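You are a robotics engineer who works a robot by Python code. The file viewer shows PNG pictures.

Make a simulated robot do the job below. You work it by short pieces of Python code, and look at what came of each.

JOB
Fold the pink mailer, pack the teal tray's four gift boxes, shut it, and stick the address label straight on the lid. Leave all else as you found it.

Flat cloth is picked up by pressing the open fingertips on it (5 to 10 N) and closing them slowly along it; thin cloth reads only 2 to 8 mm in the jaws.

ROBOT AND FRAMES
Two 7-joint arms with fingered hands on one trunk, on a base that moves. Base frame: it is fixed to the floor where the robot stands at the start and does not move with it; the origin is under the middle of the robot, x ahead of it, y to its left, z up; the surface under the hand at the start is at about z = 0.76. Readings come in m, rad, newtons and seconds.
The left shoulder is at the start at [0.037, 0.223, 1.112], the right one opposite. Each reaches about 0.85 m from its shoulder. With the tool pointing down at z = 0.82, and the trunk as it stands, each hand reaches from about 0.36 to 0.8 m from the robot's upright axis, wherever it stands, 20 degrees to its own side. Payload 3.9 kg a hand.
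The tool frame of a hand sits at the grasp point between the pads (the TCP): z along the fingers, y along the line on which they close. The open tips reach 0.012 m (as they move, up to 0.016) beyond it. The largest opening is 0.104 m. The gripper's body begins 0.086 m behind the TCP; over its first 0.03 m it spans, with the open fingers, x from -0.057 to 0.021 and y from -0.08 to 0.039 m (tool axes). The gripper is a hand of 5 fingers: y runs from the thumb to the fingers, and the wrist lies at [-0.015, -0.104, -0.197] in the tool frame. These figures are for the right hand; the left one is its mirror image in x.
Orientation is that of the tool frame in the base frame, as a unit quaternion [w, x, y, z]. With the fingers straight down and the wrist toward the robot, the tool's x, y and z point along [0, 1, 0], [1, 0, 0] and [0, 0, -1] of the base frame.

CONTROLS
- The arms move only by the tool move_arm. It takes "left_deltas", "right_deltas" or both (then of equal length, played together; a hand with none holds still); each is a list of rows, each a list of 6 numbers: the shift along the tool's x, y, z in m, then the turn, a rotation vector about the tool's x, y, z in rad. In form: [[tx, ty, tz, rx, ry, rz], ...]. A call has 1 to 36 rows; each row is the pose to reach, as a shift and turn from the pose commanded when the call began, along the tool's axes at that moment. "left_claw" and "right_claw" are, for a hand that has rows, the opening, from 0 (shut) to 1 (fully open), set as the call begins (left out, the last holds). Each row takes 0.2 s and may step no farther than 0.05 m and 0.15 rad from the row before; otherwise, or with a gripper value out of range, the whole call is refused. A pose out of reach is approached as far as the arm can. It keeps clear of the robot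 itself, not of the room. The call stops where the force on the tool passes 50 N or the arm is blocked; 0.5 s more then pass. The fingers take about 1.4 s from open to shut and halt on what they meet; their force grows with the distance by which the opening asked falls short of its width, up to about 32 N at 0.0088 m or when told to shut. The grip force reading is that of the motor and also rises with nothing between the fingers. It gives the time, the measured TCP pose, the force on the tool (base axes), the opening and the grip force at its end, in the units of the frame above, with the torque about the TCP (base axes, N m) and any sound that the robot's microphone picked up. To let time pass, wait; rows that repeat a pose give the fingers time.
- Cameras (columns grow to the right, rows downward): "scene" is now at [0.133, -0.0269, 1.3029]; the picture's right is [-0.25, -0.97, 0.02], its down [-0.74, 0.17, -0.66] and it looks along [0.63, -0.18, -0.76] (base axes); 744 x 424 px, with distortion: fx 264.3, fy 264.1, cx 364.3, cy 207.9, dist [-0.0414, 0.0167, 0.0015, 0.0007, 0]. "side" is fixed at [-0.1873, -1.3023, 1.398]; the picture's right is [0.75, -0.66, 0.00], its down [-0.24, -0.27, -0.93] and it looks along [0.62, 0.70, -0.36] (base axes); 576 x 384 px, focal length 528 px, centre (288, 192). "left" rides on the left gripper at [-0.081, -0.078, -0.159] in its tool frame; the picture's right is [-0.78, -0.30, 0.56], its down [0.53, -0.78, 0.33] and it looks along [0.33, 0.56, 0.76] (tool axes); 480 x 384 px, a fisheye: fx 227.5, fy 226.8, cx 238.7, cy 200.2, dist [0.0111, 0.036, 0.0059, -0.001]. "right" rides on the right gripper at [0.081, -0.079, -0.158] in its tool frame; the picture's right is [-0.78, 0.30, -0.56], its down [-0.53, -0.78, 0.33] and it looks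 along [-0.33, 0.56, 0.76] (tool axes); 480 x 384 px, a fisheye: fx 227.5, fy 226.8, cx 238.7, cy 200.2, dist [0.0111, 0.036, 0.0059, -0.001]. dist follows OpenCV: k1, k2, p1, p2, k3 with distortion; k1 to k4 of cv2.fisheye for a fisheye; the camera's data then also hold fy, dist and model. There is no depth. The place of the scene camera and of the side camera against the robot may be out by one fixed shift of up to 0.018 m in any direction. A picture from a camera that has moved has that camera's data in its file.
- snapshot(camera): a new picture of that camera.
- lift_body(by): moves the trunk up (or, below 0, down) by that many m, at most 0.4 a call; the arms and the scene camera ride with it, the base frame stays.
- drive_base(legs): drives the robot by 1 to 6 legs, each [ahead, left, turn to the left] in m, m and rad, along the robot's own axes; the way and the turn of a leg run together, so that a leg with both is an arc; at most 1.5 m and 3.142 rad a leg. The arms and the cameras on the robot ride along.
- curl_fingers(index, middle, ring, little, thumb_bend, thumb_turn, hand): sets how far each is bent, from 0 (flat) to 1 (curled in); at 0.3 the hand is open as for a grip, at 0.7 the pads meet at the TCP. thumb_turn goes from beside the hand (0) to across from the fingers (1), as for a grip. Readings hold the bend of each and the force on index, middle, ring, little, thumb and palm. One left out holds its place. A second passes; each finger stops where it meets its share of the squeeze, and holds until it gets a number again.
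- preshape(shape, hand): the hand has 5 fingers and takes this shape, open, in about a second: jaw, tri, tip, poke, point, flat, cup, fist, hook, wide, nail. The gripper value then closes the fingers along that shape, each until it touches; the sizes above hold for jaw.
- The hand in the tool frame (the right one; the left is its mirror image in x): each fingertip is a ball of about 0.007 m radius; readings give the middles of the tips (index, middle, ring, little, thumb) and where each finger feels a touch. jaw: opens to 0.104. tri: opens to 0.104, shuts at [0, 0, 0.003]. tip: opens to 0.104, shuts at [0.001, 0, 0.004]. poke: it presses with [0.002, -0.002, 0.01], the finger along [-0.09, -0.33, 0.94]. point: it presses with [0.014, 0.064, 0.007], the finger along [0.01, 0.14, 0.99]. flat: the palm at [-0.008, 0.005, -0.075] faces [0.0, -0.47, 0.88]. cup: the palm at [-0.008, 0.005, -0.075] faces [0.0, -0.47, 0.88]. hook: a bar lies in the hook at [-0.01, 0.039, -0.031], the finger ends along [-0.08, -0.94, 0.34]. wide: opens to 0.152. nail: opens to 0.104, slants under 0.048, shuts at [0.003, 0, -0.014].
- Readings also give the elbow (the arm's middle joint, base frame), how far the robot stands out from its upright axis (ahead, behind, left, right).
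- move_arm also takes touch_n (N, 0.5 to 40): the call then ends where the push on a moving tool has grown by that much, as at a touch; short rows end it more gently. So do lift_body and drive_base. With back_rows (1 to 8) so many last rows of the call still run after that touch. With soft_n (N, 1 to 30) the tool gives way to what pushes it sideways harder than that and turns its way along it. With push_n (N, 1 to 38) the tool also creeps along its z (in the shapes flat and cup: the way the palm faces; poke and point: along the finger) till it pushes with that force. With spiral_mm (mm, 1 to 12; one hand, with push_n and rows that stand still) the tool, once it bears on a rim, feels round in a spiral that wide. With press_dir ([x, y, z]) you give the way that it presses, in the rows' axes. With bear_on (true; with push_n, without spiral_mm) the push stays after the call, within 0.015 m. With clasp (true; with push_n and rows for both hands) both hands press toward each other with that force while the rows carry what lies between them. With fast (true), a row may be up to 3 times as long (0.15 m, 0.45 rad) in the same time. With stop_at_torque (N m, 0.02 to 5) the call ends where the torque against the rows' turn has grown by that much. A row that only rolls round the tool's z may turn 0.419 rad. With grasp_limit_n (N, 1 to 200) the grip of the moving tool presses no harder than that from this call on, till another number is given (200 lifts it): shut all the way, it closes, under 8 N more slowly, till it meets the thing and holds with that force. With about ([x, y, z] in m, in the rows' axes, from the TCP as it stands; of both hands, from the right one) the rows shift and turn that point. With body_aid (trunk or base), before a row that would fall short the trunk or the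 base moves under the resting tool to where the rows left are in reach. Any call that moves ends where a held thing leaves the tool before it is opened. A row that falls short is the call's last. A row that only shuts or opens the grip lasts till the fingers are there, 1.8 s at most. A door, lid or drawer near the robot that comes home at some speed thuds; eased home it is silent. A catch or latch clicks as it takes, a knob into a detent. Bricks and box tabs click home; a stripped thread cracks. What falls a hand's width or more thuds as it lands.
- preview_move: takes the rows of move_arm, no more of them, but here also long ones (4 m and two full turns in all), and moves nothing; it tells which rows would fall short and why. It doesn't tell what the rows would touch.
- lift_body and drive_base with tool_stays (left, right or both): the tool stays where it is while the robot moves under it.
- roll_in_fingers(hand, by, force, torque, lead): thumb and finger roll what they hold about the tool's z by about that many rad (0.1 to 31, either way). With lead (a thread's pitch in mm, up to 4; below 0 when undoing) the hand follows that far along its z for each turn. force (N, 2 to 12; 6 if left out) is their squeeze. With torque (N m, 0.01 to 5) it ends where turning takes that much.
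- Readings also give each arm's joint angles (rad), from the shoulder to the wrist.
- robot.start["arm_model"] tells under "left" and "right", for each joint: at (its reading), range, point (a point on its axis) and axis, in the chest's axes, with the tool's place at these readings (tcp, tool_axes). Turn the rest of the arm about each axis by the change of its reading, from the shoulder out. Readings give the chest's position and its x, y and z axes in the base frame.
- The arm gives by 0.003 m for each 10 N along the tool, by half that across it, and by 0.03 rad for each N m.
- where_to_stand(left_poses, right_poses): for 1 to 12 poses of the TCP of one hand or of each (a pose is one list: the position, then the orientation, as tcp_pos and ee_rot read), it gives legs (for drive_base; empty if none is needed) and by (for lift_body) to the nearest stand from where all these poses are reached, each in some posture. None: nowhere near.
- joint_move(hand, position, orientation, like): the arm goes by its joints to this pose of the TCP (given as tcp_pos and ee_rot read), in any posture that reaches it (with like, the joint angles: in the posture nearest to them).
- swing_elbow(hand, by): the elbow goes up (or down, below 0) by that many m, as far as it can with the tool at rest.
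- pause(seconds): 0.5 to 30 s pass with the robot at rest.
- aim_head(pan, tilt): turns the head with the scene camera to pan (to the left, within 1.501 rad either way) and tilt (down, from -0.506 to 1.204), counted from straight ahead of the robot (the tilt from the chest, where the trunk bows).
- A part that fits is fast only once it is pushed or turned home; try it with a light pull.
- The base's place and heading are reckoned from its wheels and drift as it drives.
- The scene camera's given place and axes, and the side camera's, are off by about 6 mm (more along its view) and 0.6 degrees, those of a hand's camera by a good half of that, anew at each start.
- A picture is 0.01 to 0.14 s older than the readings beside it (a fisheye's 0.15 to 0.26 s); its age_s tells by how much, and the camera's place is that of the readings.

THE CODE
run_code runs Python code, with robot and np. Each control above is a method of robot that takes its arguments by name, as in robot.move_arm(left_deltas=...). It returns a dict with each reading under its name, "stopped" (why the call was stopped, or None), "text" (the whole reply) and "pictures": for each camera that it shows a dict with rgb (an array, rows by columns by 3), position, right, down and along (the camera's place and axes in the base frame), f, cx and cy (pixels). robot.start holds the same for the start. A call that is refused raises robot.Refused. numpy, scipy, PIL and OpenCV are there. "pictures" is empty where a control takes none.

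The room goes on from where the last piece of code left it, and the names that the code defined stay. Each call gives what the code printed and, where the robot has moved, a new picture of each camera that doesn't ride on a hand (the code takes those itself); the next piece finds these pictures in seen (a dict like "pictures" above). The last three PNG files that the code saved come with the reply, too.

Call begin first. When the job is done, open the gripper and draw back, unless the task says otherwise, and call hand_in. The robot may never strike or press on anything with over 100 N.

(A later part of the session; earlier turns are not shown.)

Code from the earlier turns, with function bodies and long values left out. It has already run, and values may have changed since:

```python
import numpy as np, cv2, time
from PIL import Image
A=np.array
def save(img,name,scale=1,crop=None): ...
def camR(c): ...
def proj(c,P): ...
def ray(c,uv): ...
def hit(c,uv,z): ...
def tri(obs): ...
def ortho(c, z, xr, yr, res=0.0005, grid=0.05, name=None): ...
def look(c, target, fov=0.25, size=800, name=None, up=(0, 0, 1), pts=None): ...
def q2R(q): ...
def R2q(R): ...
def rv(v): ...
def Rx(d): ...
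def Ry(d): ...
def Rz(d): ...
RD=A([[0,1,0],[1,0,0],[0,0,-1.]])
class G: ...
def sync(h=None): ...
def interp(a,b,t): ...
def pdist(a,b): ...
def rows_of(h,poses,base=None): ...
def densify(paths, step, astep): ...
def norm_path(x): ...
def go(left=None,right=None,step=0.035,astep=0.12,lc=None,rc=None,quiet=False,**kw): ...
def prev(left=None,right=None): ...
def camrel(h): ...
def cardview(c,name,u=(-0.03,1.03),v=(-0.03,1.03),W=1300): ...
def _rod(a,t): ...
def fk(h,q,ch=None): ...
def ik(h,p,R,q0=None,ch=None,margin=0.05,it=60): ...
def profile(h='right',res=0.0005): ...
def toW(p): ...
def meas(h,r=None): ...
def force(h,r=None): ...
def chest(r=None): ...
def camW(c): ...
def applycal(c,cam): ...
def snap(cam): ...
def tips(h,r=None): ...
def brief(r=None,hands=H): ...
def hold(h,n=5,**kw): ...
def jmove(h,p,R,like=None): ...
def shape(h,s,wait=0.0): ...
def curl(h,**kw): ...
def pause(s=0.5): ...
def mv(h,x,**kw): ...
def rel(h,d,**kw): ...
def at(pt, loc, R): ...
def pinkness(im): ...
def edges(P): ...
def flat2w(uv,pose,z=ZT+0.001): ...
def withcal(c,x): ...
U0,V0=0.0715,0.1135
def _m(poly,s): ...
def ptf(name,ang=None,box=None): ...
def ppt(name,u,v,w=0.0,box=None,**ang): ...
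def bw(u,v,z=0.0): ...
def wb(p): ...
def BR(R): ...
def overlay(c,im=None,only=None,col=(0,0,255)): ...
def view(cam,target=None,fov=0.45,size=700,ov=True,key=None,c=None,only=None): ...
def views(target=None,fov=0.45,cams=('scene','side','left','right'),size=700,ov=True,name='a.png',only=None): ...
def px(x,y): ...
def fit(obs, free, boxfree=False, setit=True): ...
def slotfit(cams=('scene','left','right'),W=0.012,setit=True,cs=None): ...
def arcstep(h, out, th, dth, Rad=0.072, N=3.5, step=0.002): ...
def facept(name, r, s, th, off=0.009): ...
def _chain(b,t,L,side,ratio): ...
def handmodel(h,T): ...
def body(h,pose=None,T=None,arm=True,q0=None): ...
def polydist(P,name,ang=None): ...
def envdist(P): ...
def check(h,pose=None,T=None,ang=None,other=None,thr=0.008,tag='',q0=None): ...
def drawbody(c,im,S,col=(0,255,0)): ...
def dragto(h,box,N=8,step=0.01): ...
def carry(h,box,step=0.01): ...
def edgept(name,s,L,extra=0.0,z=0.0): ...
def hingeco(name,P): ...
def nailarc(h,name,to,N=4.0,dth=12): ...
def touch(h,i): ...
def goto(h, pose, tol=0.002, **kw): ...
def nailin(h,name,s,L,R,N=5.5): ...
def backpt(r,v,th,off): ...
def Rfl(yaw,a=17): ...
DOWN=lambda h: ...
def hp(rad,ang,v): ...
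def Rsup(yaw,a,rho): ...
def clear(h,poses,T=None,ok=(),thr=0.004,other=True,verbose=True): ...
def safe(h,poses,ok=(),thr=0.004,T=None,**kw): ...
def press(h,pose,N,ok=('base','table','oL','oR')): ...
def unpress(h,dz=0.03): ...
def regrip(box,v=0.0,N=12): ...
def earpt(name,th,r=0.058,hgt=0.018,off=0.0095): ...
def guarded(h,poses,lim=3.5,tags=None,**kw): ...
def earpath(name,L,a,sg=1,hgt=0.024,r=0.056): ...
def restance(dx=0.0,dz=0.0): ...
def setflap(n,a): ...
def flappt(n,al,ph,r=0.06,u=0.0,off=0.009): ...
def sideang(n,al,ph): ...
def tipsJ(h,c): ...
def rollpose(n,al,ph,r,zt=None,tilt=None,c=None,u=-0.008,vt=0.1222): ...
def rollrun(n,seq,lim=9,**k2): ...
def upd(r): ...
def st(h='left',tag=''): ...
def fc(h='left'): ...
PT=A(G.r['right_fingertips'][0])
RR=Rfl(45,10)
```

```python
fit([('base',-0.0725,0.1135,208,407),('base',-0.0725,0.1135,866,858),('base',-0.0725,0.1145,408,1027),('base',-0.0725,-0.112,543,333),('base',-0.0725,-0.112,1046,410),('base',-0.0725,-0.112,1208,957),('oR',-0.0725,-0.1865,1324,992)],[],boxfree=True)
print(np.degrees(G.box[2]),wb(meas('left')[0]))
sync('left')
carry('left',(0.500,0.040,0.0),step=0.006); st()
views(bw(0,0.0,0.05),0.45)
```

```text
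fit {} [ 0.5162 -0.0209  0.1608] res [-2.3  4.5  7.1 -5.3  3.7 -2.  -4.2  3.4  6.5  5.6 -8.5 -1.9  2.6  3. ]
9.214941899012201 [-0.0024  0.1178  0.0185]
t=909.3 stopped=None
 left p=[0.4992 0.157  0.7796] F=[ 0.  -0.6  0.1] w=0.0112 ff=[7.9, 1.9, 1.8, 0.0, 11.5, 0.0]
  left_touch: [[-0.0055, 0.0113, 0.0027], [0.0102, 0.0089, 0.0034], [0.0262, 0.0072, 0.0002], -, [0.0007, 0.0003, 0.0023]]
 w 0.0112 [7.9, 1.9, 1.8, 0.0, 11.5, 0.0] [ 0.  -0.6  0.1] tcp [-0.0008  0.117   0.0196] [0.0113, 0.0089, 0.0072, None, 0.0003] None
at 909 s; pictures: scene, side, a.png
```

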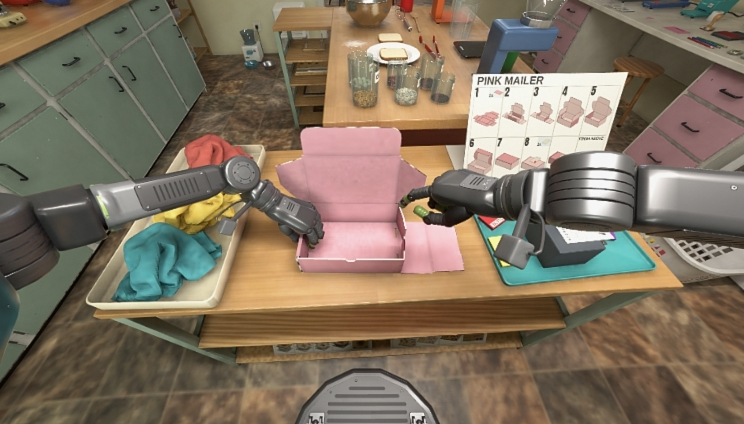

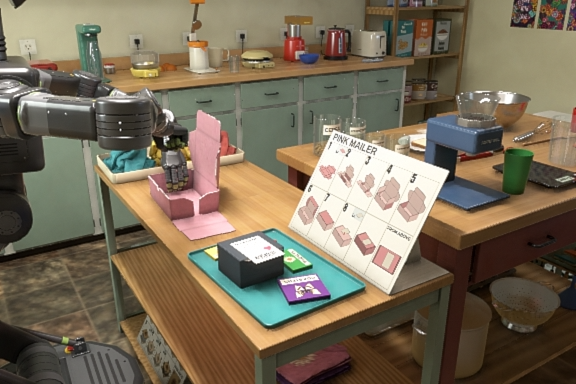

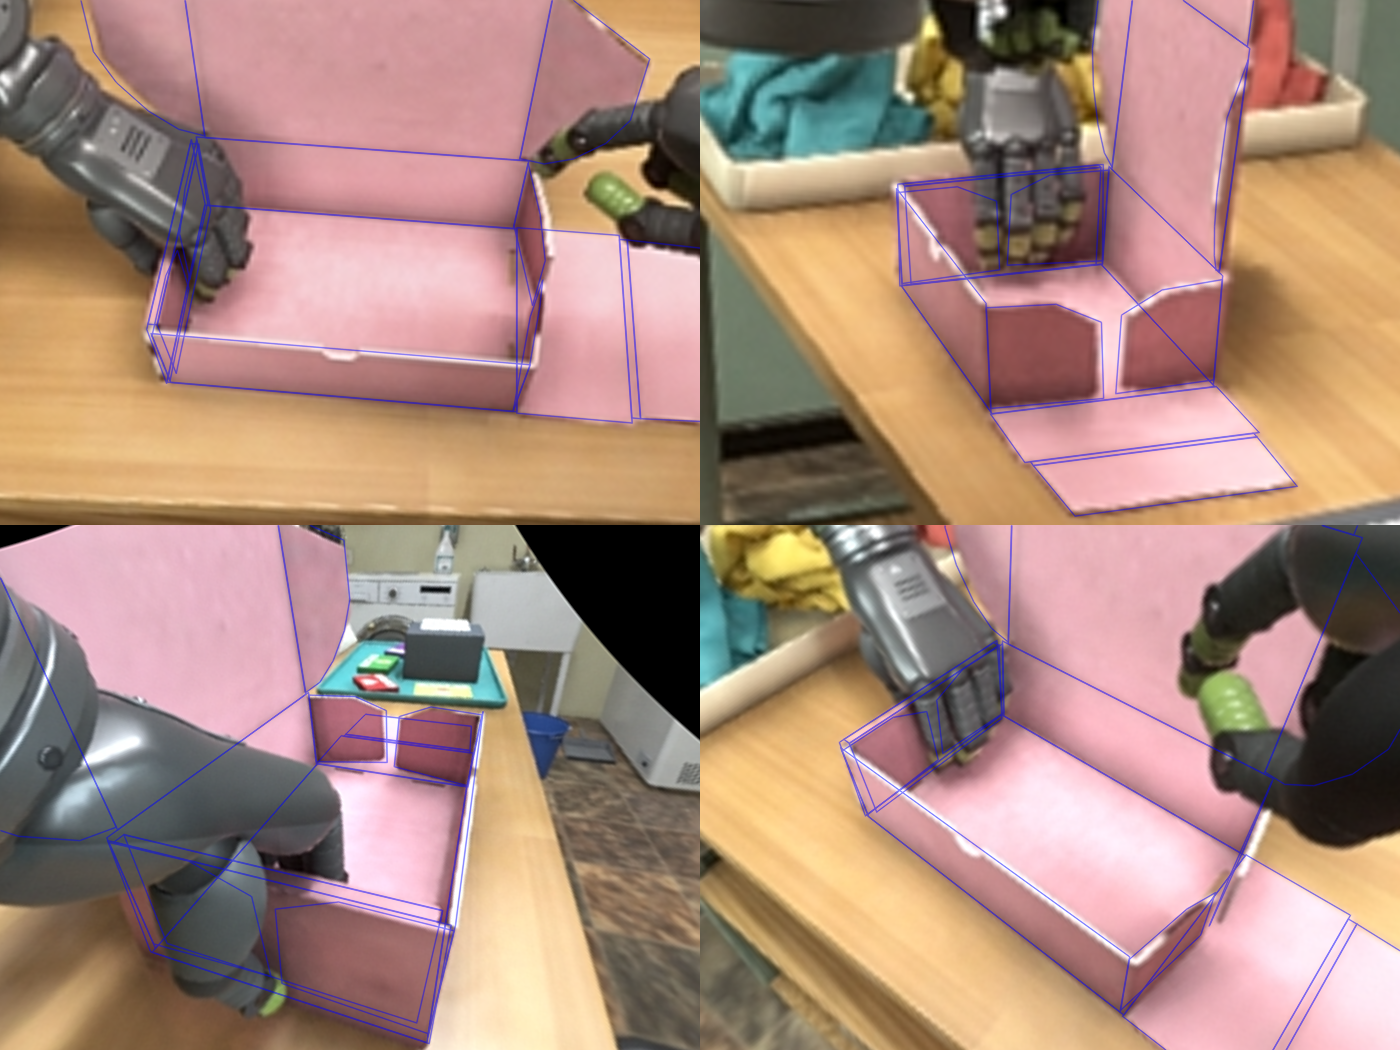

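```python
for c_ in (0.17,0.24):
    r=hold('left',4,left_claw=c_); st(tag=c_)
views(bw(0,0.10,0.03),0.2,ov=False)
```

```text
0.17 w 0.0172 [0.2, 0.5, 0.0, 0.0, 0.7, 0.1] [-0.1  0.2 -0.3] tcp [-0.0005  0.1168  0.0195] [None, 0.0113, None, None, -0.0005] None
0.24 w 0.0273 [0.2, 0.4, 0.0, 0.0, 0.1, 0.1] [-0.1 -0.7  0.8] tcp [-0.0005  0.1168  0.0196] [None, 0.0143, None, None, None] None
at 912 s; pictures: scene, side, a.png
```

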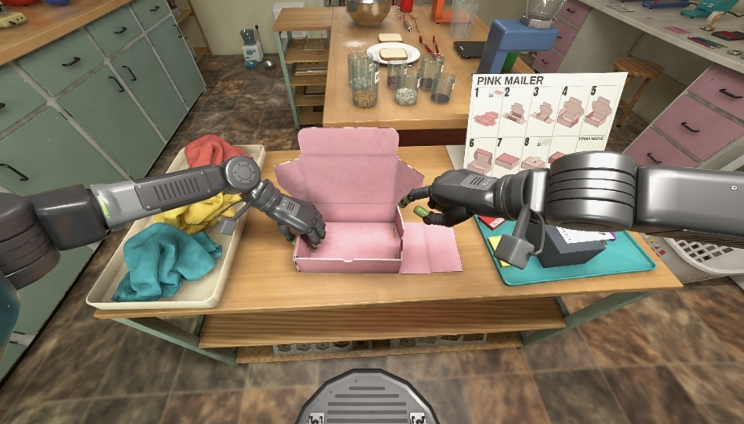

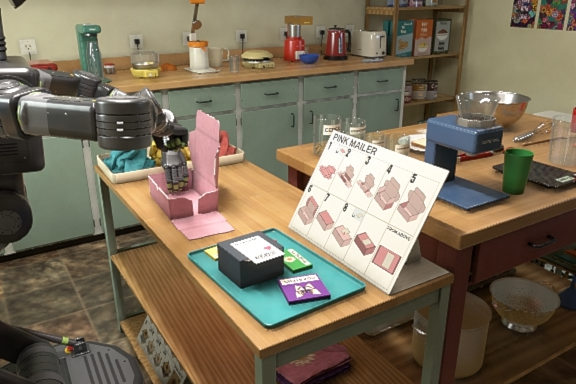

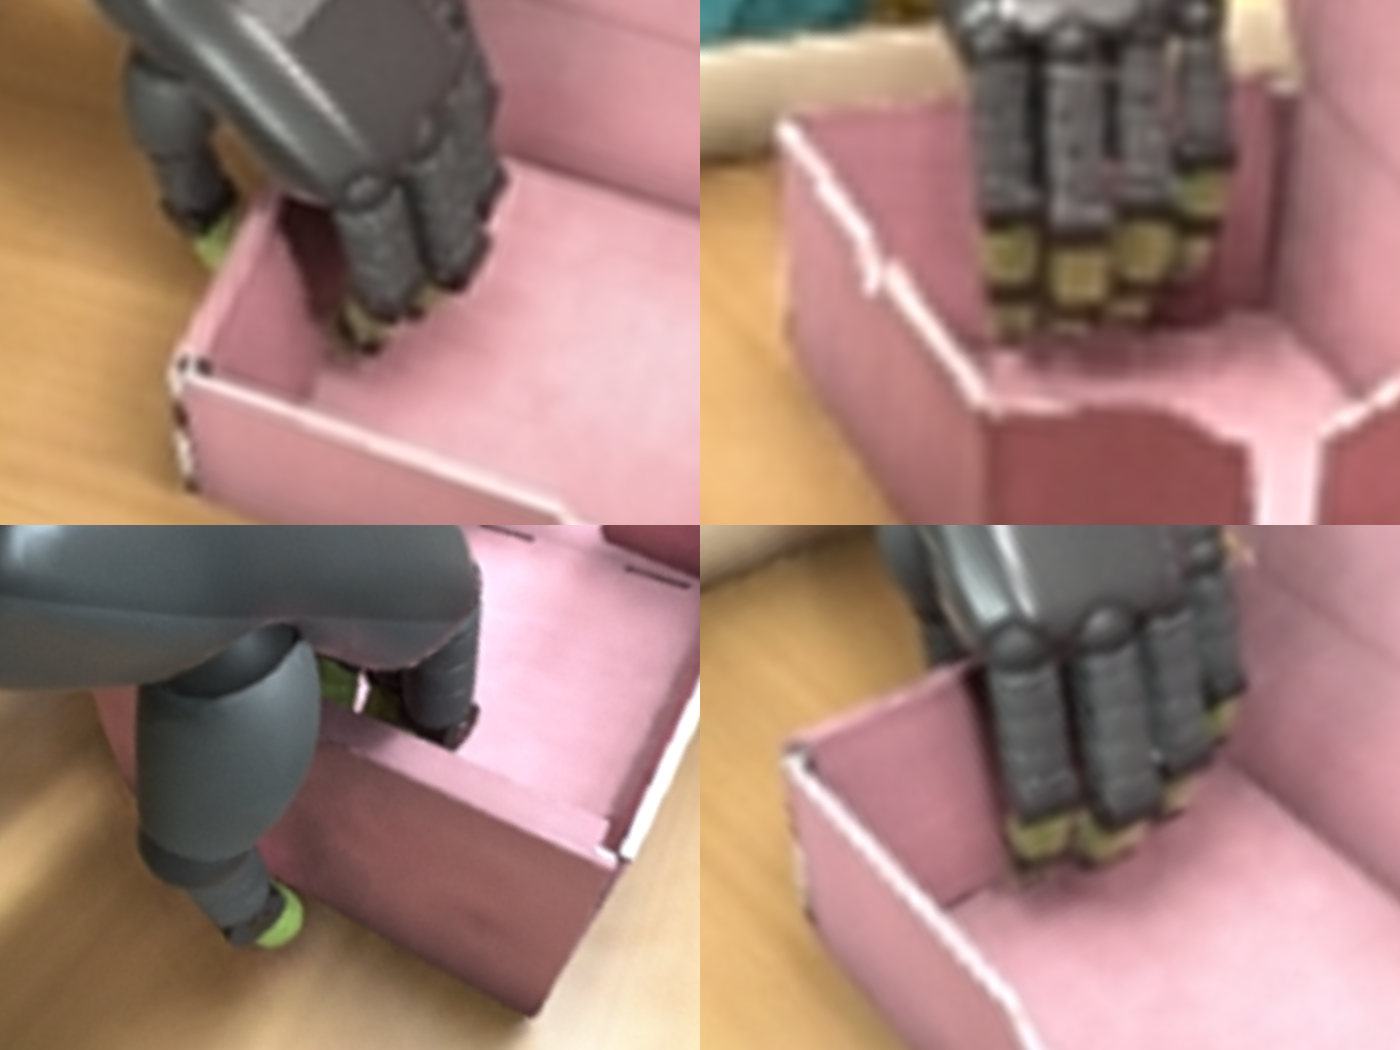

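```python
r=hold('left',6,left_claw=0.0,grasp_limit_n=3); st(tag='pinch')
safe('right',(bw(-0.03,-0.14,0.19),BR(Rz(65)@RD)))
shape('right','jaw',0.8); hold('right',4,right_claw=0.3)
ob=body('left')
for yaw in (65,75,85):
    for u in (0.012,):
        for z in (0.1,0.04):
            check('right',(bw(u,-0.117,z),BR(Rz(yaw)@RD)),other=ob,tag=str((yaw,u,z)))
views(bw(0,-0.03,0.05),0.4)
```

```text
pinch w 0.0066 [1.2, 0.3, 0.8, 0.0, 2.5, 0.0] [ 0.5 -0.7 -0.1] tcp [-0.0005  0.1169  0.0197] [0.0035, 0.0007, -0.0013, None, -0.0071] None
(65, 0.012, 0.1) right ik 0mm 0.00 [ 1.4  0.7 -1.6  1.8  1.4 -0.8 -0.1]  lid[little1 7,little2 7,little3 7] dR[palm 4,little3 4,little2 6,little1 7] other[middle1-ring1 143]
(65, 0.012, 0.04) right ik 0mm 0.00 [ 1.3  0.7 -1.6  1.7  1.4 -0.7 -0.2]  B[little2 0,little3 0] lid[little1 -0,little2 -0,little3 2] eBR[little3 -7,ring3 -0,little2 2,middle3 7] dR[palm -2,little2 1,little1 1,little3 3] other[middle1-little1 141]
(75, 0.012, 0.1) right ik 0mm 0.00 [ 1.4  0.7 -1.6  1.7  1.6 -0.8 -0.4]  dR[palm 7] other[middle1-ring1 138]
(75, 0.012, 0.04) right ik 0mm 0.00 [ 1.3  0.7 -1.6  1.6  1.6 -0.8 -0.5]  B[little2 4,little3 4] lid[little2 3,little1 4,little3 5] eBR[little3 2,ring3 6] dR[palm -1,little1 7] other[middle1-ring1 136]
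(85, 0.012, 0.1) right ik 0mm 0.00 [ 1.4  0.7 -1.5  1.6  1.8 -0.9 -0.7]  other[middle1-ring1 134]
(85, 0.012, 0.04) right ik 0mm 0.00 [ 1.3  0.7 -1.5  1.6  1.7 -0.9 -0.8]  dR[palm -5] other[middle1-middle1 132]
at 920 s; pictures: scene, side, a.png
```

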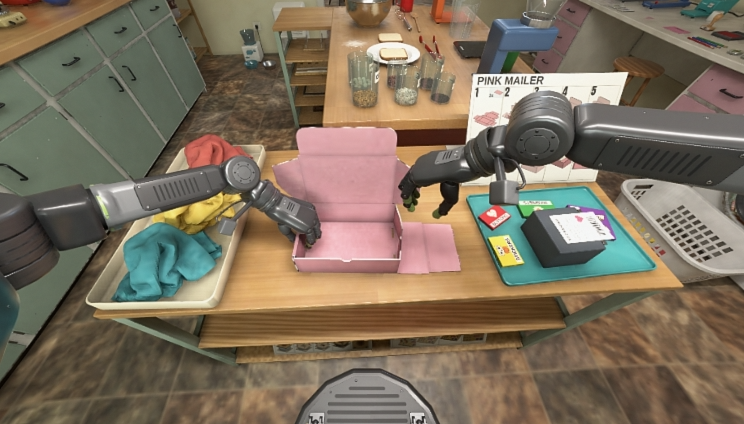

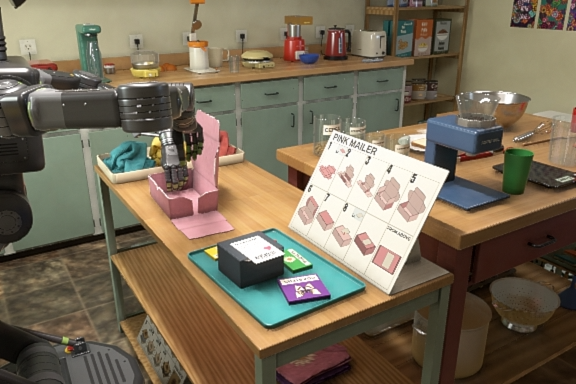

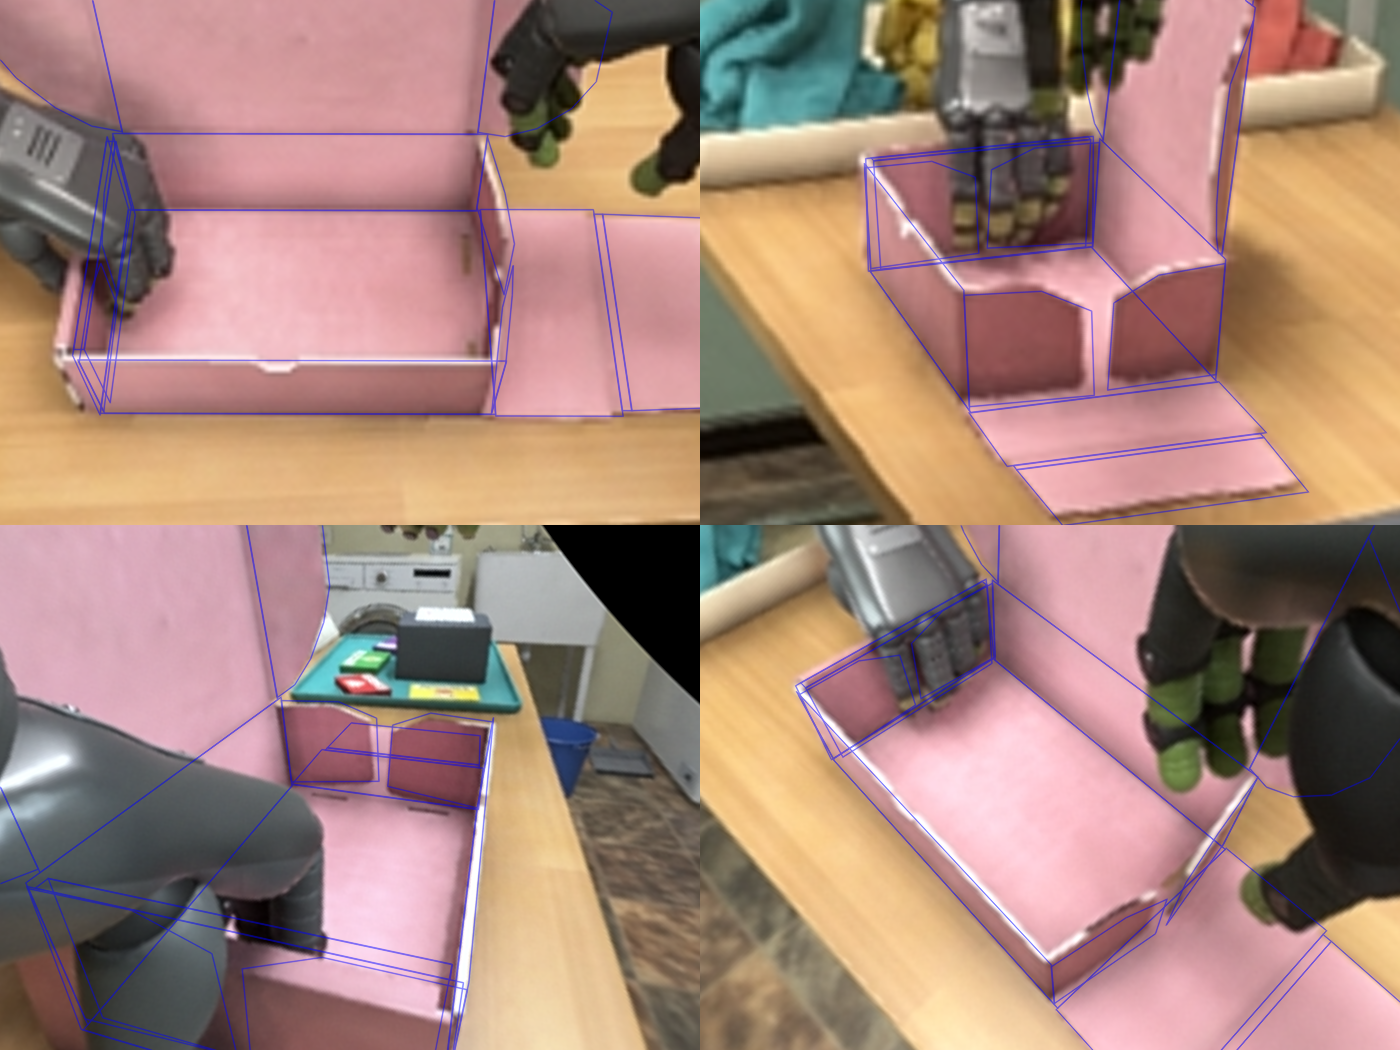

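```python
G.box=A([0.5005,0.0485,0.0])
hold('right',3,right_claw=0.3)
RE=BR(Rz(80)@RD)
safe('right',(bw(0.007,-0.120,0.10),RE),ok=('dR',))
ok=guarded('right',[(bw(0.007,-0.120,z),RE) for z in (0.08,0.06,0.047)],lim=2.5)
if ok:
    r=hold('right',8,right_claw=0.0,grasp_limit_n=12); st('right'); st()
    for i in range(6):
        r=rel('right',[-0.001,0,-0.0015],quiet=True); st('right',i); st()
        if force('right')[2]>4.5 or G.sounds: break
views(bw(0,-0.03,0.05),0.4)
```

```text
0 [0.1, 0.0, 0.1, 0.2, 0.0, 0.0] [ 0.   0.8 -1. ] []
1 [0.0, 0.0, 0.0, 0.1, 0.0, 0.0] [0.2 0.  0.1] []
2 [0.0, 0.0, 0.0, 0.0, 0.1, 0.0] [ 0.1 -0.2 -0.4] []
 w 0.0000 [0.1, 0.1, 0.0, 0.4, 0.0, 0.1] [ 0.   0.3 -0.4] tcp [ 0.0061 -0.1204  0.0469] [None, None, None, 0.0022, None] None
 w 0.0049 [1.6, 0.7, 0.6, 0.0, 2.8, 0.0] [-1.1  0.3 -0.2] tcp [-0.0013  0.1088  0.0196] [0.0036, 0.0006, -0.0021, None, -0.0063] None
0 w 0.0000 [0.0, 0.1, 0.1, 0.3, 0.0, 0.0] [0.1 0.2 0. ] tcp [ 0.0052 -0.1195  0.044 ] [] None
 w 0.0049 [1.6, 0.6, 0.6, 0.0, 2.8, 0.1] [-0.6 -0.1  0.8] tcp [-0.0013  0.1088  0.0196] [0.0023, 0.0004, -0.0023, None, -0.0066] None
1 w 0.0000 [0.1, 0.0, 0.0, 0.1, 0.1, 0.0] [ 0.3  0.2 -0.1] tcp [ 0.0052 -0.1189  0.0445] [] None
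 w 0.0049 [1.6, 0.6, 0.6, 0.0, 2.8, 0.1] [ 0.1 -0.1  0.6] tcp [-0.0013  0.1088  0.0196] [0.0031, 0.001, -0.0023, None, -0.0071] None
2 w 0.0000 [0.0, 0.0, 0.0, 0.2, 0.0, 0.0] [-0.1  0.1  0. ] tcp [ 0.0036 -0.1191  0.042 ] [] None
 w 0.0049 [1.6, 0.6, 0.6, 0.0, 2.8, 0.0] [-0.2  0.9  1.2] tcp [-0.0013  0.1088  0.0196] [0.003, 0.001, -0.0025, None, -0.0074] None
3 w 0.0000 [0.0, 0.0, 0.0, 0.4, 0.0, 0.0] [-0.9  0.2  0.2] tcp [ 0.0039 -0.1201  0.042 ] [] None
 w 0.0049 [1.6, 0.9, 0.6, 0.1, 2.8, 0.1] [-0.5  0.8 -0.1] tcp [-0.0013  0.1088  0.0196] [0.0025, 0.0015, -0.0021, None, -0.0065] None
4 w 0.0000 [0.1, 0.1, 0.0, 0.4, 0.0, 0.1] [-1.   0.3  1.1] tcp [ 0.0021 -0.1187  0.0387] [None, None, None, 0.0005, None] None
 w 0.0049 [1.5, 0.7, 0.5, 0.1, 2.8, 0.1] [-0.1  0.1  0.4] tcp [-0.0012  0.1088  0.0196] [0.003, 0.0009, -0.0018, None, -0.0071] None
5 w 0.0000 [0.0, 0.1, 0.0, 0.4, 0.1, 0.1] [ 0.2  0.9 -0.8] tcp [ 0.0019 -0.1208  0.0386] [None, None, None, 0.0004, None] None
 w 0.0049 [1.6, 0.8, 0.7, 0.0, 2.8, 0.0] [0.6 0.1 0.1] tcp [-0.0012  0.1088  0.0196] [0.0028, 0.0011, -0.001, None, -0.0068] None
at 932 s; pictures: scene, side, a.png
```

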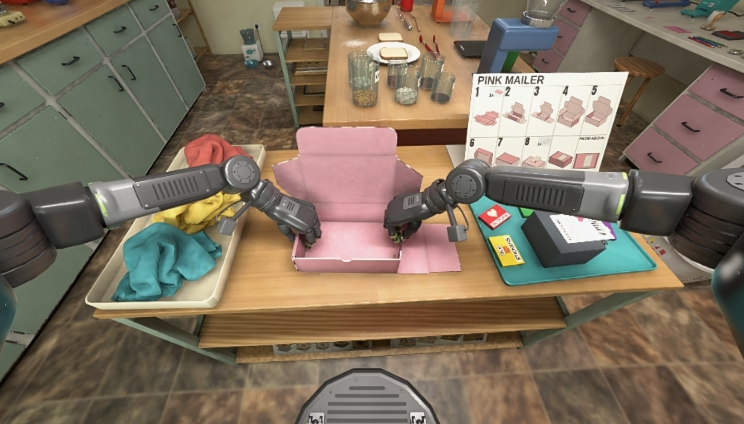

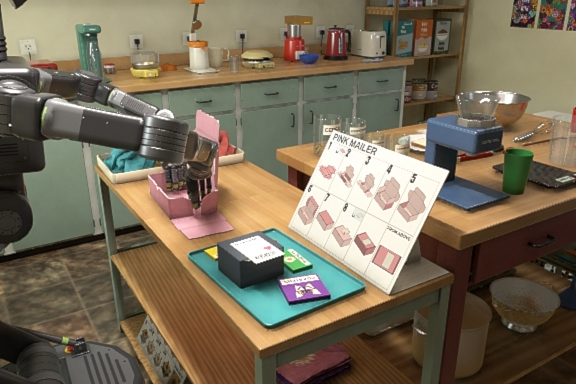

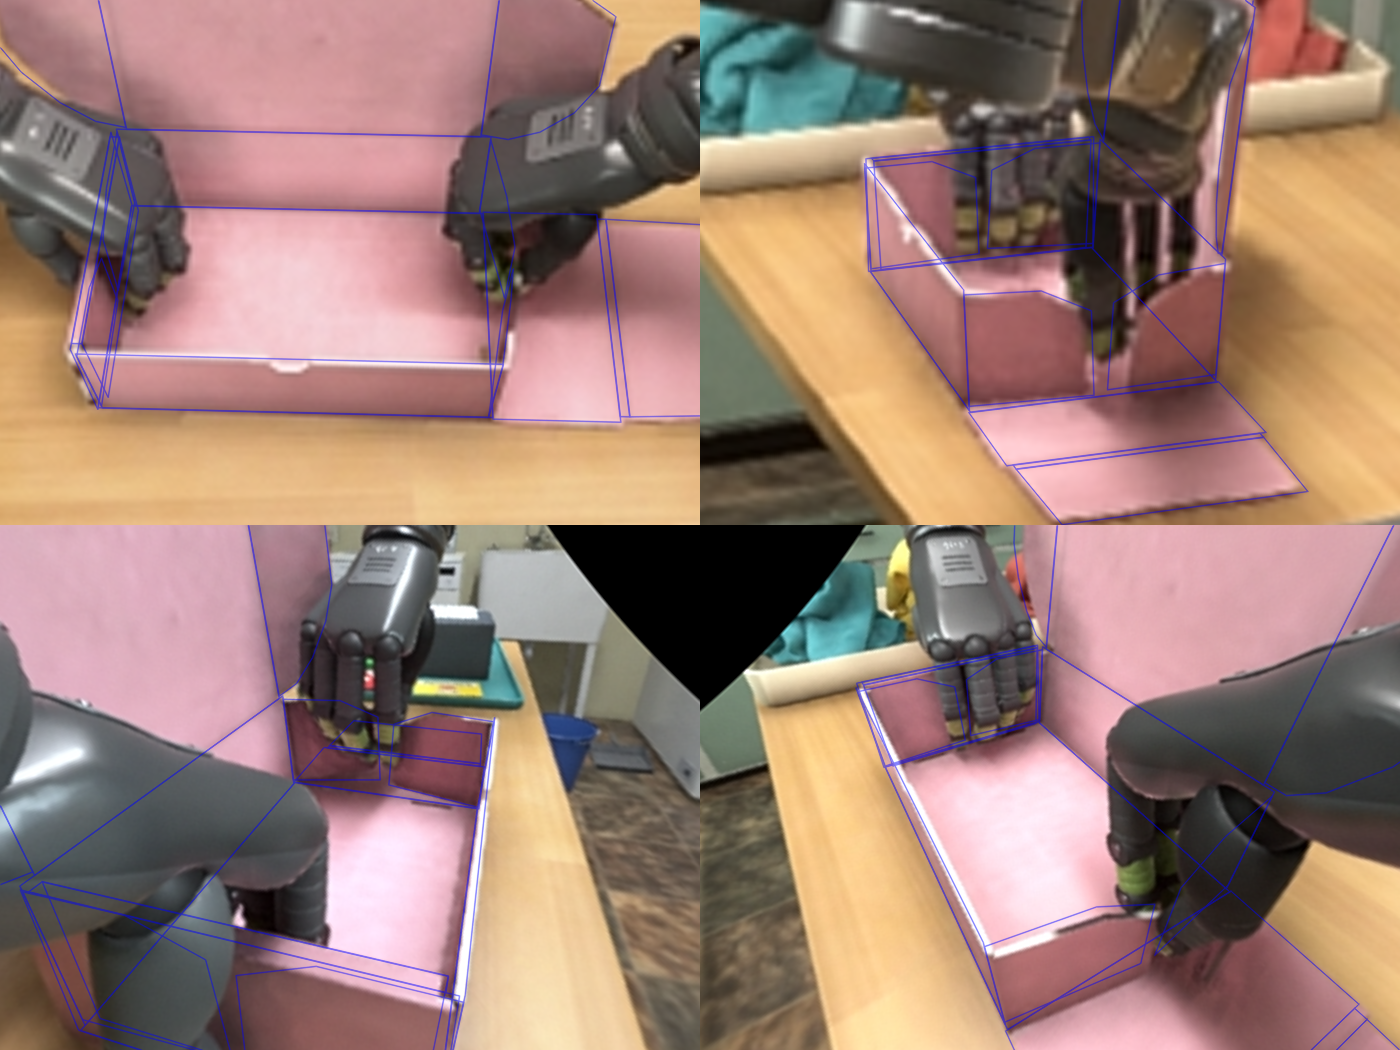

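```python
ok=guarded('right',[(bw(0.002,-0.120,z),RE) for z in (0.07,0.10)],lim=3,step=0.008)
hold('right',3,right_claw=0.36)
RE=BR(Rz(98)@RD)
check('right',(bw(0.017,-0.121,0.10),RE)); check('right',(bw(0.017,-0.121,0.043),RE))
goto('right',(bw(0.017,-0.121,0.10),RE))
views(bw(0.02,-0.11,0.06),0.25)
```

```text
0 [0.0, 0.0, 0.0, 0.0, 0.0, 0.0] [-0.7 -0.1  0.3] []
1 [0.0, 0.0, 0.0, 0.0, 0.1, 0.1] [-0.   0.2 -0.6] []
 right ik 0mm 0.00 [ 1.3  0.6 -1.4  1.5  1.9 -1.1 -1. ]  dR[palm 4]
 right ik 0mm 0.00 [ 1.2  0.6 -1.5  1.4  1.8 -1.  -1.1]  dR[palm -15,wrist -5]
at 937 s; pictures: scene, side, a.png
```

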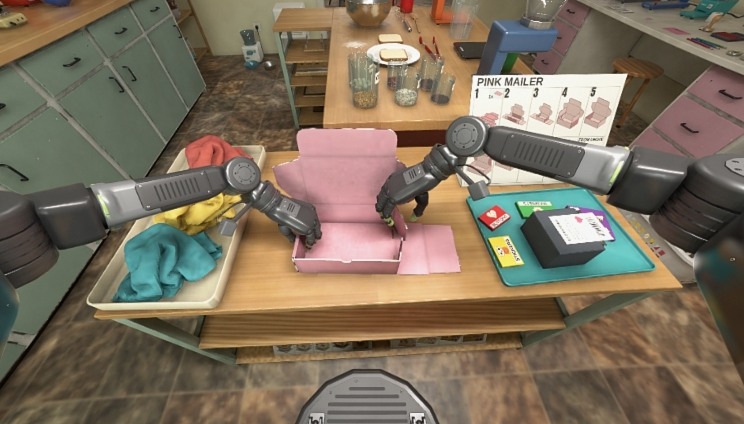

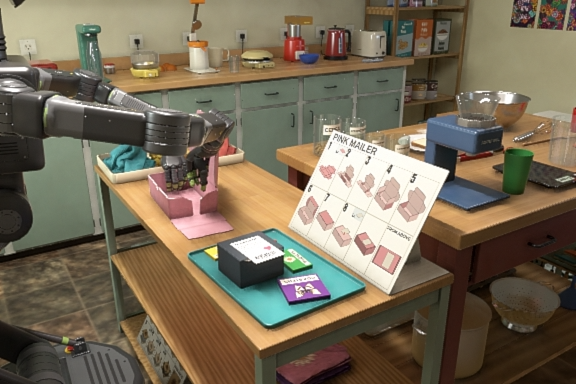

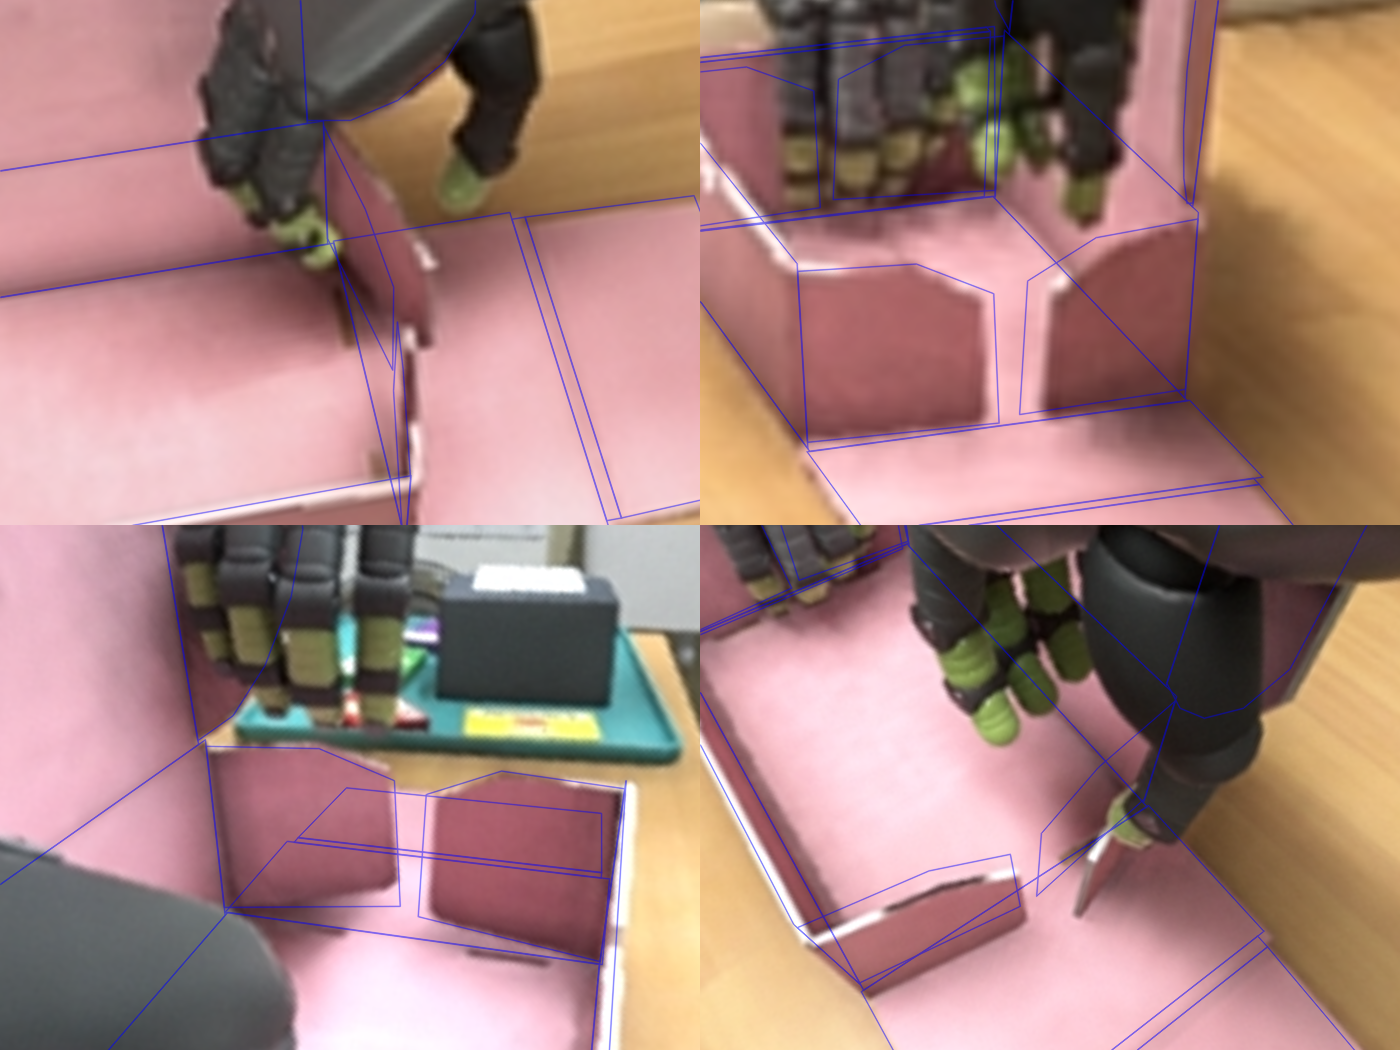

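```python
G.ang['eBR']=68
ok=guarded('right',[(bw(0.018,-0.122,z),RE) for z in (0.08,0.06,0.045)],lim=2.5)
if ok:
    r=hold('right',8,right_claw=0.0,grasp_limit_n=12); st('right'); st()
    for i in range(7):
        r=rel('right',[-0.001,0,-0.0013],quiet=True); st('right',i); print('   L',G.r['left_finger forces'],np.round(force('left'),1))
        if force('right')[2]>4.5 or G.sounds: break
G.ang.update(B=90,F=88)
views(bw(0,-0.03,0.05),0.4)
```

```text
0 [0.0, 0.0, 0.1, 0.0, 0.1, 0.6] [-0.6 -0.2  0.1] []
1 [0.1, 0.0, 0.0, 0.0, 0.0, 0.1] [-0.3  0.6  0.1] []
2 [0.0, 0.0, 0.0, 0.0, 0.0, 0.4] [0.7 0.7 0.1] []
 w 0.0001 [8.0, 2.5, 1.5, 2.4, 12.2, 0.1] [-1.6  1.6  0.4] tcp [ 0.0185 -0.1218  0.0446] [-0.0006, -0.001, -0.0019, 0.0006, -0.0042] None
 w 0.0045 [1.9, 1.1, 1.0, 0.0, 2.4, 0.0] [ 1.3 -1.4  0.1] tcp [-0.0013  0.1085  0.0196] [0.0035, 0.0017, -0.0011, None, -0.0071] None
0 w 0.0001 [7.7, 2.3, 1.7, 2.4, 12.2, 0.1] [-0.6  1.7  2.6] tcp [ 0.0185 -0.1218  0.0443] [-0.0008, -0.0017, -0.0011, -0.0005, -0.0037] None
   L [2.1, 1.0, 1.0, 0.0, 2.3, 0.0] [ 0.8 -1.9 -0.8]
1 w 0.0001 [6.8, 2.4, 2.0, 2.7, 12.3, 0.1] [0.8 1.6 2.8] tcp [ 0.017  -0.1235  0.045 ] [-0.001, -0.0017, -0.0005, -0.0005, -0.0042] None
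   L [1.9, 1.0, 1.1, 0.0, 2.5, 0.0] [ 0.6 -1.1  0.8]
2 w 0.0001 [6.4, 2.5, 2.1, 3.0, 12.2, 0.0] [2.5 1.8 4.6] tcp [ 0.016  -0.122   0.0424] [-0.0017, -0.0013, 0.0007, -0.0004, -0.0046] None
   L [2.0, 1.0, 1.1, 0.0, 2.4, 0.1] [-0.2 -1.2  0.7]
at 945 s; pictures: scene, side, a.png
```

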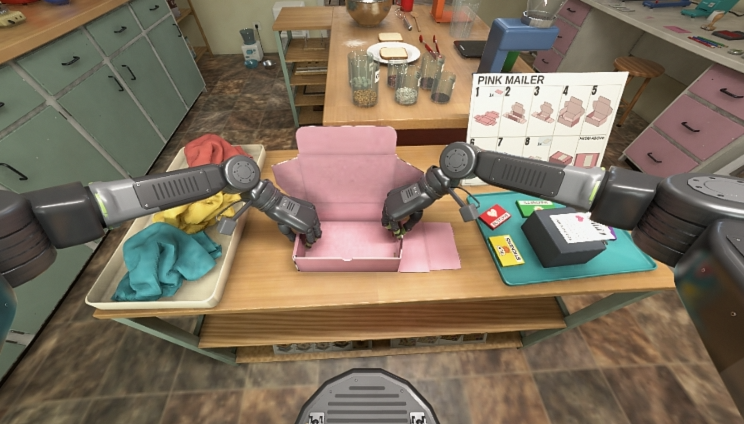

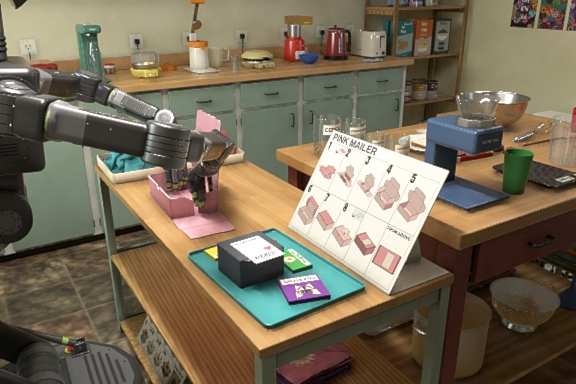

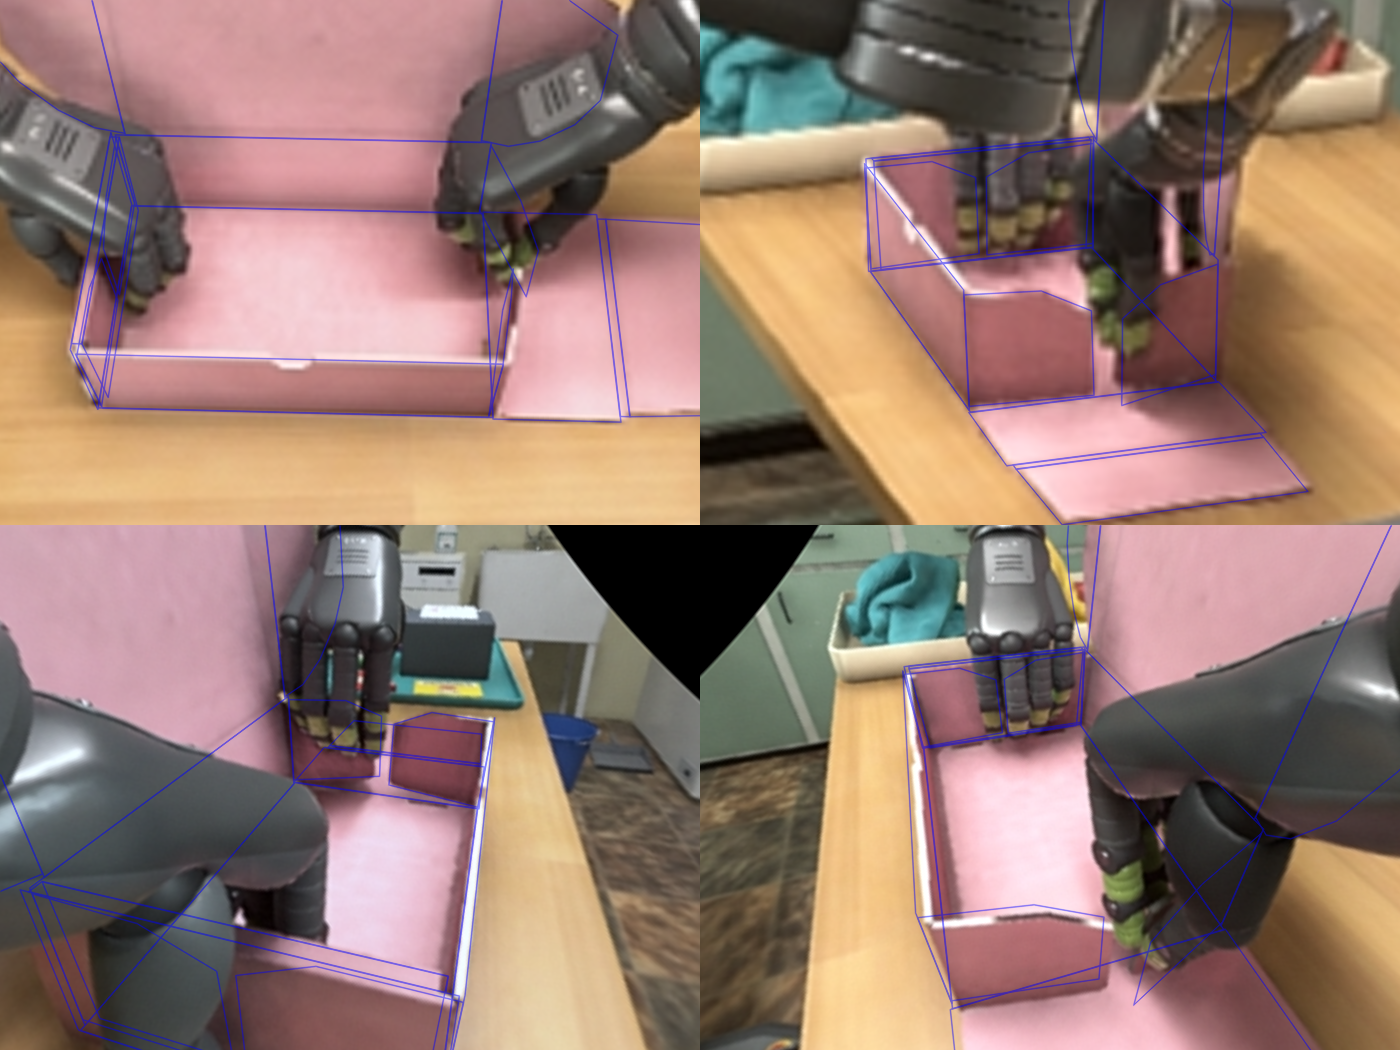

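```python
sync('right'); p0,R0=G.cmd['right']; hp_=bw(U0,0,0.001)
for th in (1.5,3,4.5,6):
    Rr=BR(Ry(-th))@BR(np.eye(3)).T
    r=mv('right',(hp_+Rr@(p0-hp_),Rr@R0),quiet=True); st('right',th); print('   L',G.r['left_finger forces'],np.round(force('left'),1),np.round(G.r['right_wrist_torque'],2))
    if np.linalg.norm(force('right'))>9 or G.sounds: break
G.ang['eBR']=80
views(bw(0,-0.03,0.05),0.4)
```

```text
1.5 w 0.0001 [6.7, 2.5, 1.8, 2.5, 12.1, 0.0] [1.2 2.4 3.4] tcp [ 0.0146 -0.12    0.0413] [-0.0013, -0.0012, -0.0003, 0.0006, -0.004] None
   L [2.0, 1.0, 1.1, 0.0, 2.4, 0.0] [ 0.5 -2.  -0.3] [-0.02 -0.17  0.11]
3 w 0.0001 [6.7, 2.5, 2.7, 1.9, 12.1, 0.0] [0.3 2.  2.9] tcp [ 0.0142 -0.1219  0.0396] [-0.0011, 0.0, 0.0006, -0.0001, -0.0041] None
   L [1.8, 1.0, 1.0, 0.1, 2.4, 0.0] [-0.  -0.9  0.6] [-0.01 -0.1   0.1 ]
4.5 w 0.0001 [7.2, 2.4, 2.8, 1.5, 12.3, 0.0] [-0.5  0.8  4.5] tcp [ 0.0116 -0.1222  0.0384] [-0.0009, -0.0006, -0.0005, -0.0004, -0.0037] None
   L [1.9, 1.0, 1.1, 0.0, 2.5, 0.0] [-0.1 -1.9  0.3] [ 0.04 -0.22  0.06]
6 w 0.0001 [8.3, 2.4, 2.0, 1.3, 12.2, 0.0] [-0.1  1.2  4.8] tcp [ 0.0116 -0.1209  0.0366] [-0.0011, -0.0016, 0.0, -0.0004, -0.0044] None
   L [1.9, 1.0, 0.8, 0.0, 2.3, 0.0] [ 0.6 -1.6  0. ] [ 0.04 -0.1   0.04]
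at 948 s; pictures: scene, side, a.png
```

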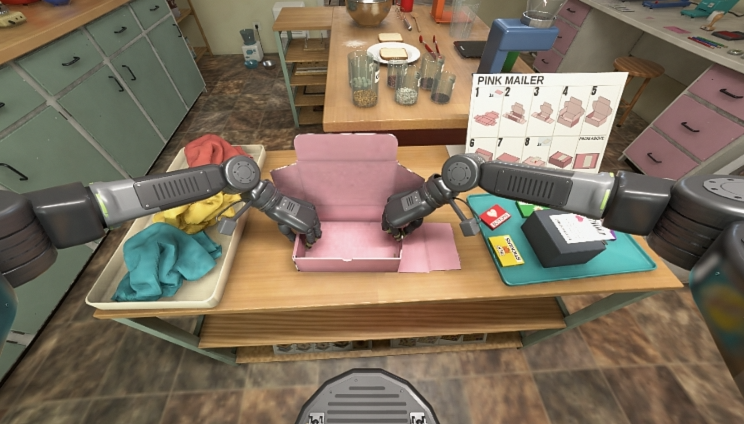

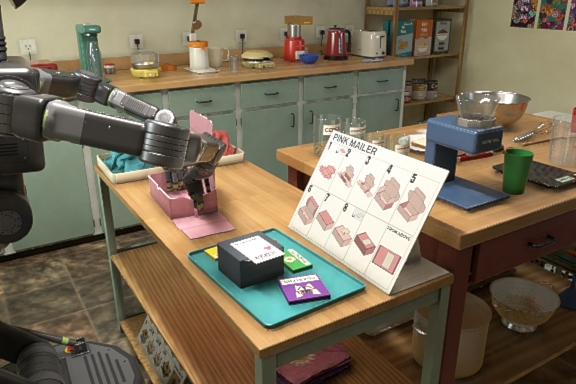

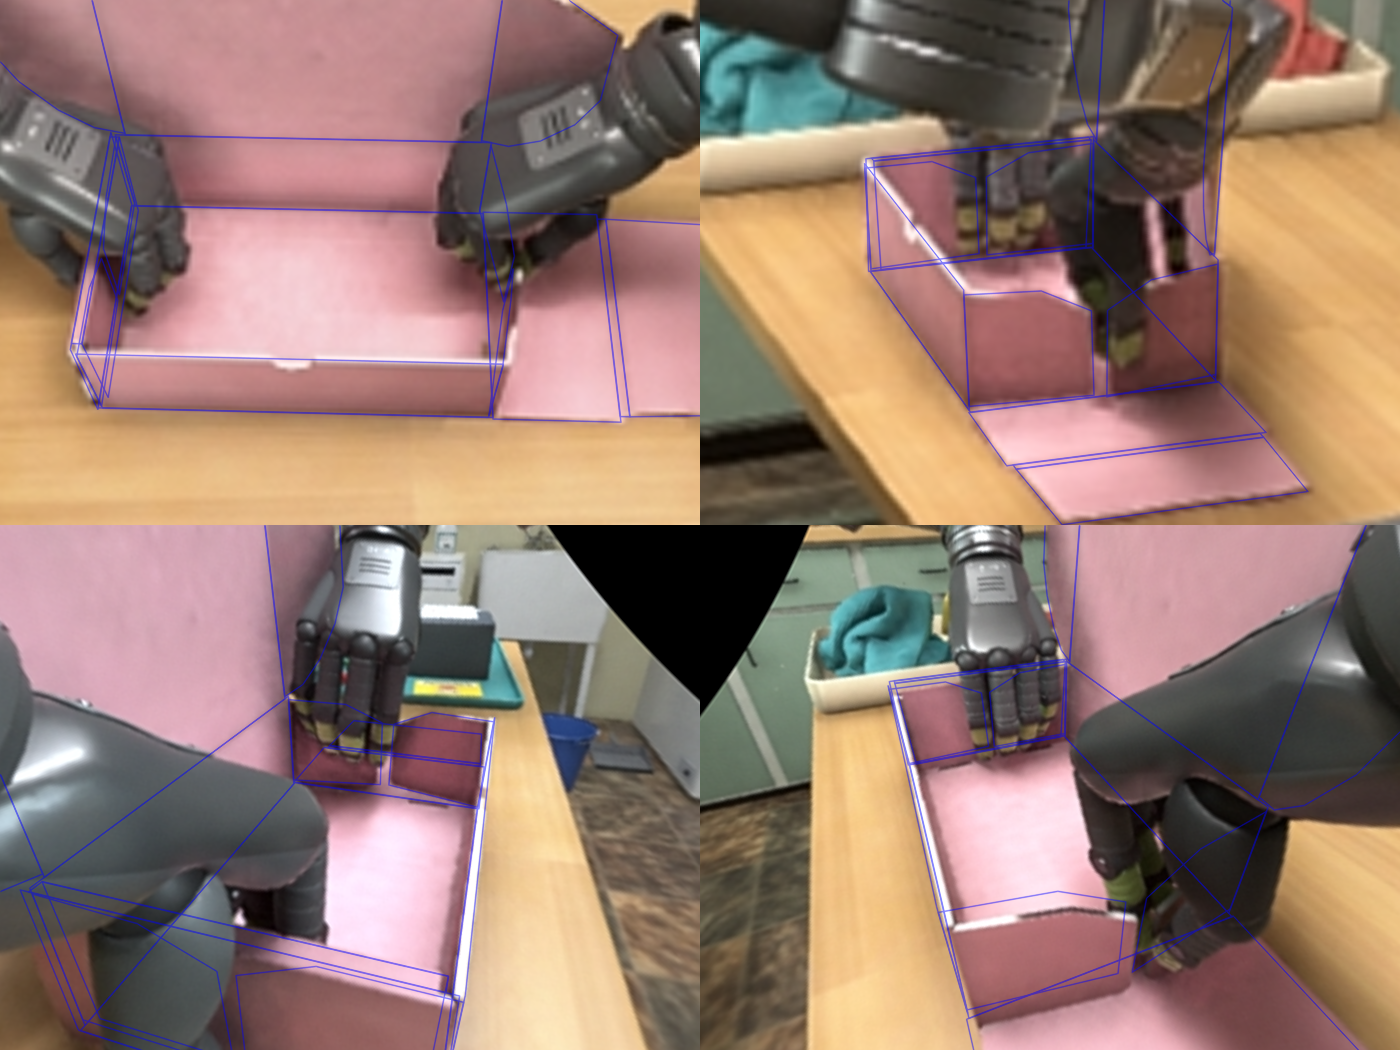

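```python
r=hold('left',8,left_claw=0.0,grasp_limit_n=24); st(tag='pinch'); st('right')
pause(2.0); st()
print(G.sounds)
ims=[view('right',bw(0,0.107,0.035),0.17,ov=False),view('right',bw(0,0.107,0.035),0.17,ov=True)]
Image.fromarray(np.hstack(ims)).save('a.png')
```

```text
pinch w 0.0035 [12.7, 6.1, 2.8, 0.0, 21.3, 0.0] [-0.2  0.1 -1.1] tcp [-0.0014  0.109   0.0193] [0.0034, 0.0027, -0.0015, None, -0.0056] None
 w 0.0001 [8.2, 2.2, 1.8, 1.2, 12.2, 0.0] [0.4 1.  4.3] tcp [ 0.0114 -0.1208  0.0366] [-0.001, -0.0013, -0.0006, 0.0005, -0.0034] None
 w 0.0029 [13.1, 7.3, 2.4, 0.0, 21.9, 0.0] [ 1.5 -1.7 -0.6] tcp [-0.0012  0.1086  0.0194] [0.0039, 0.0017, -0.0012, None, -0.007] None
[]
at 952 s; pictures: scene, side, a.png
```

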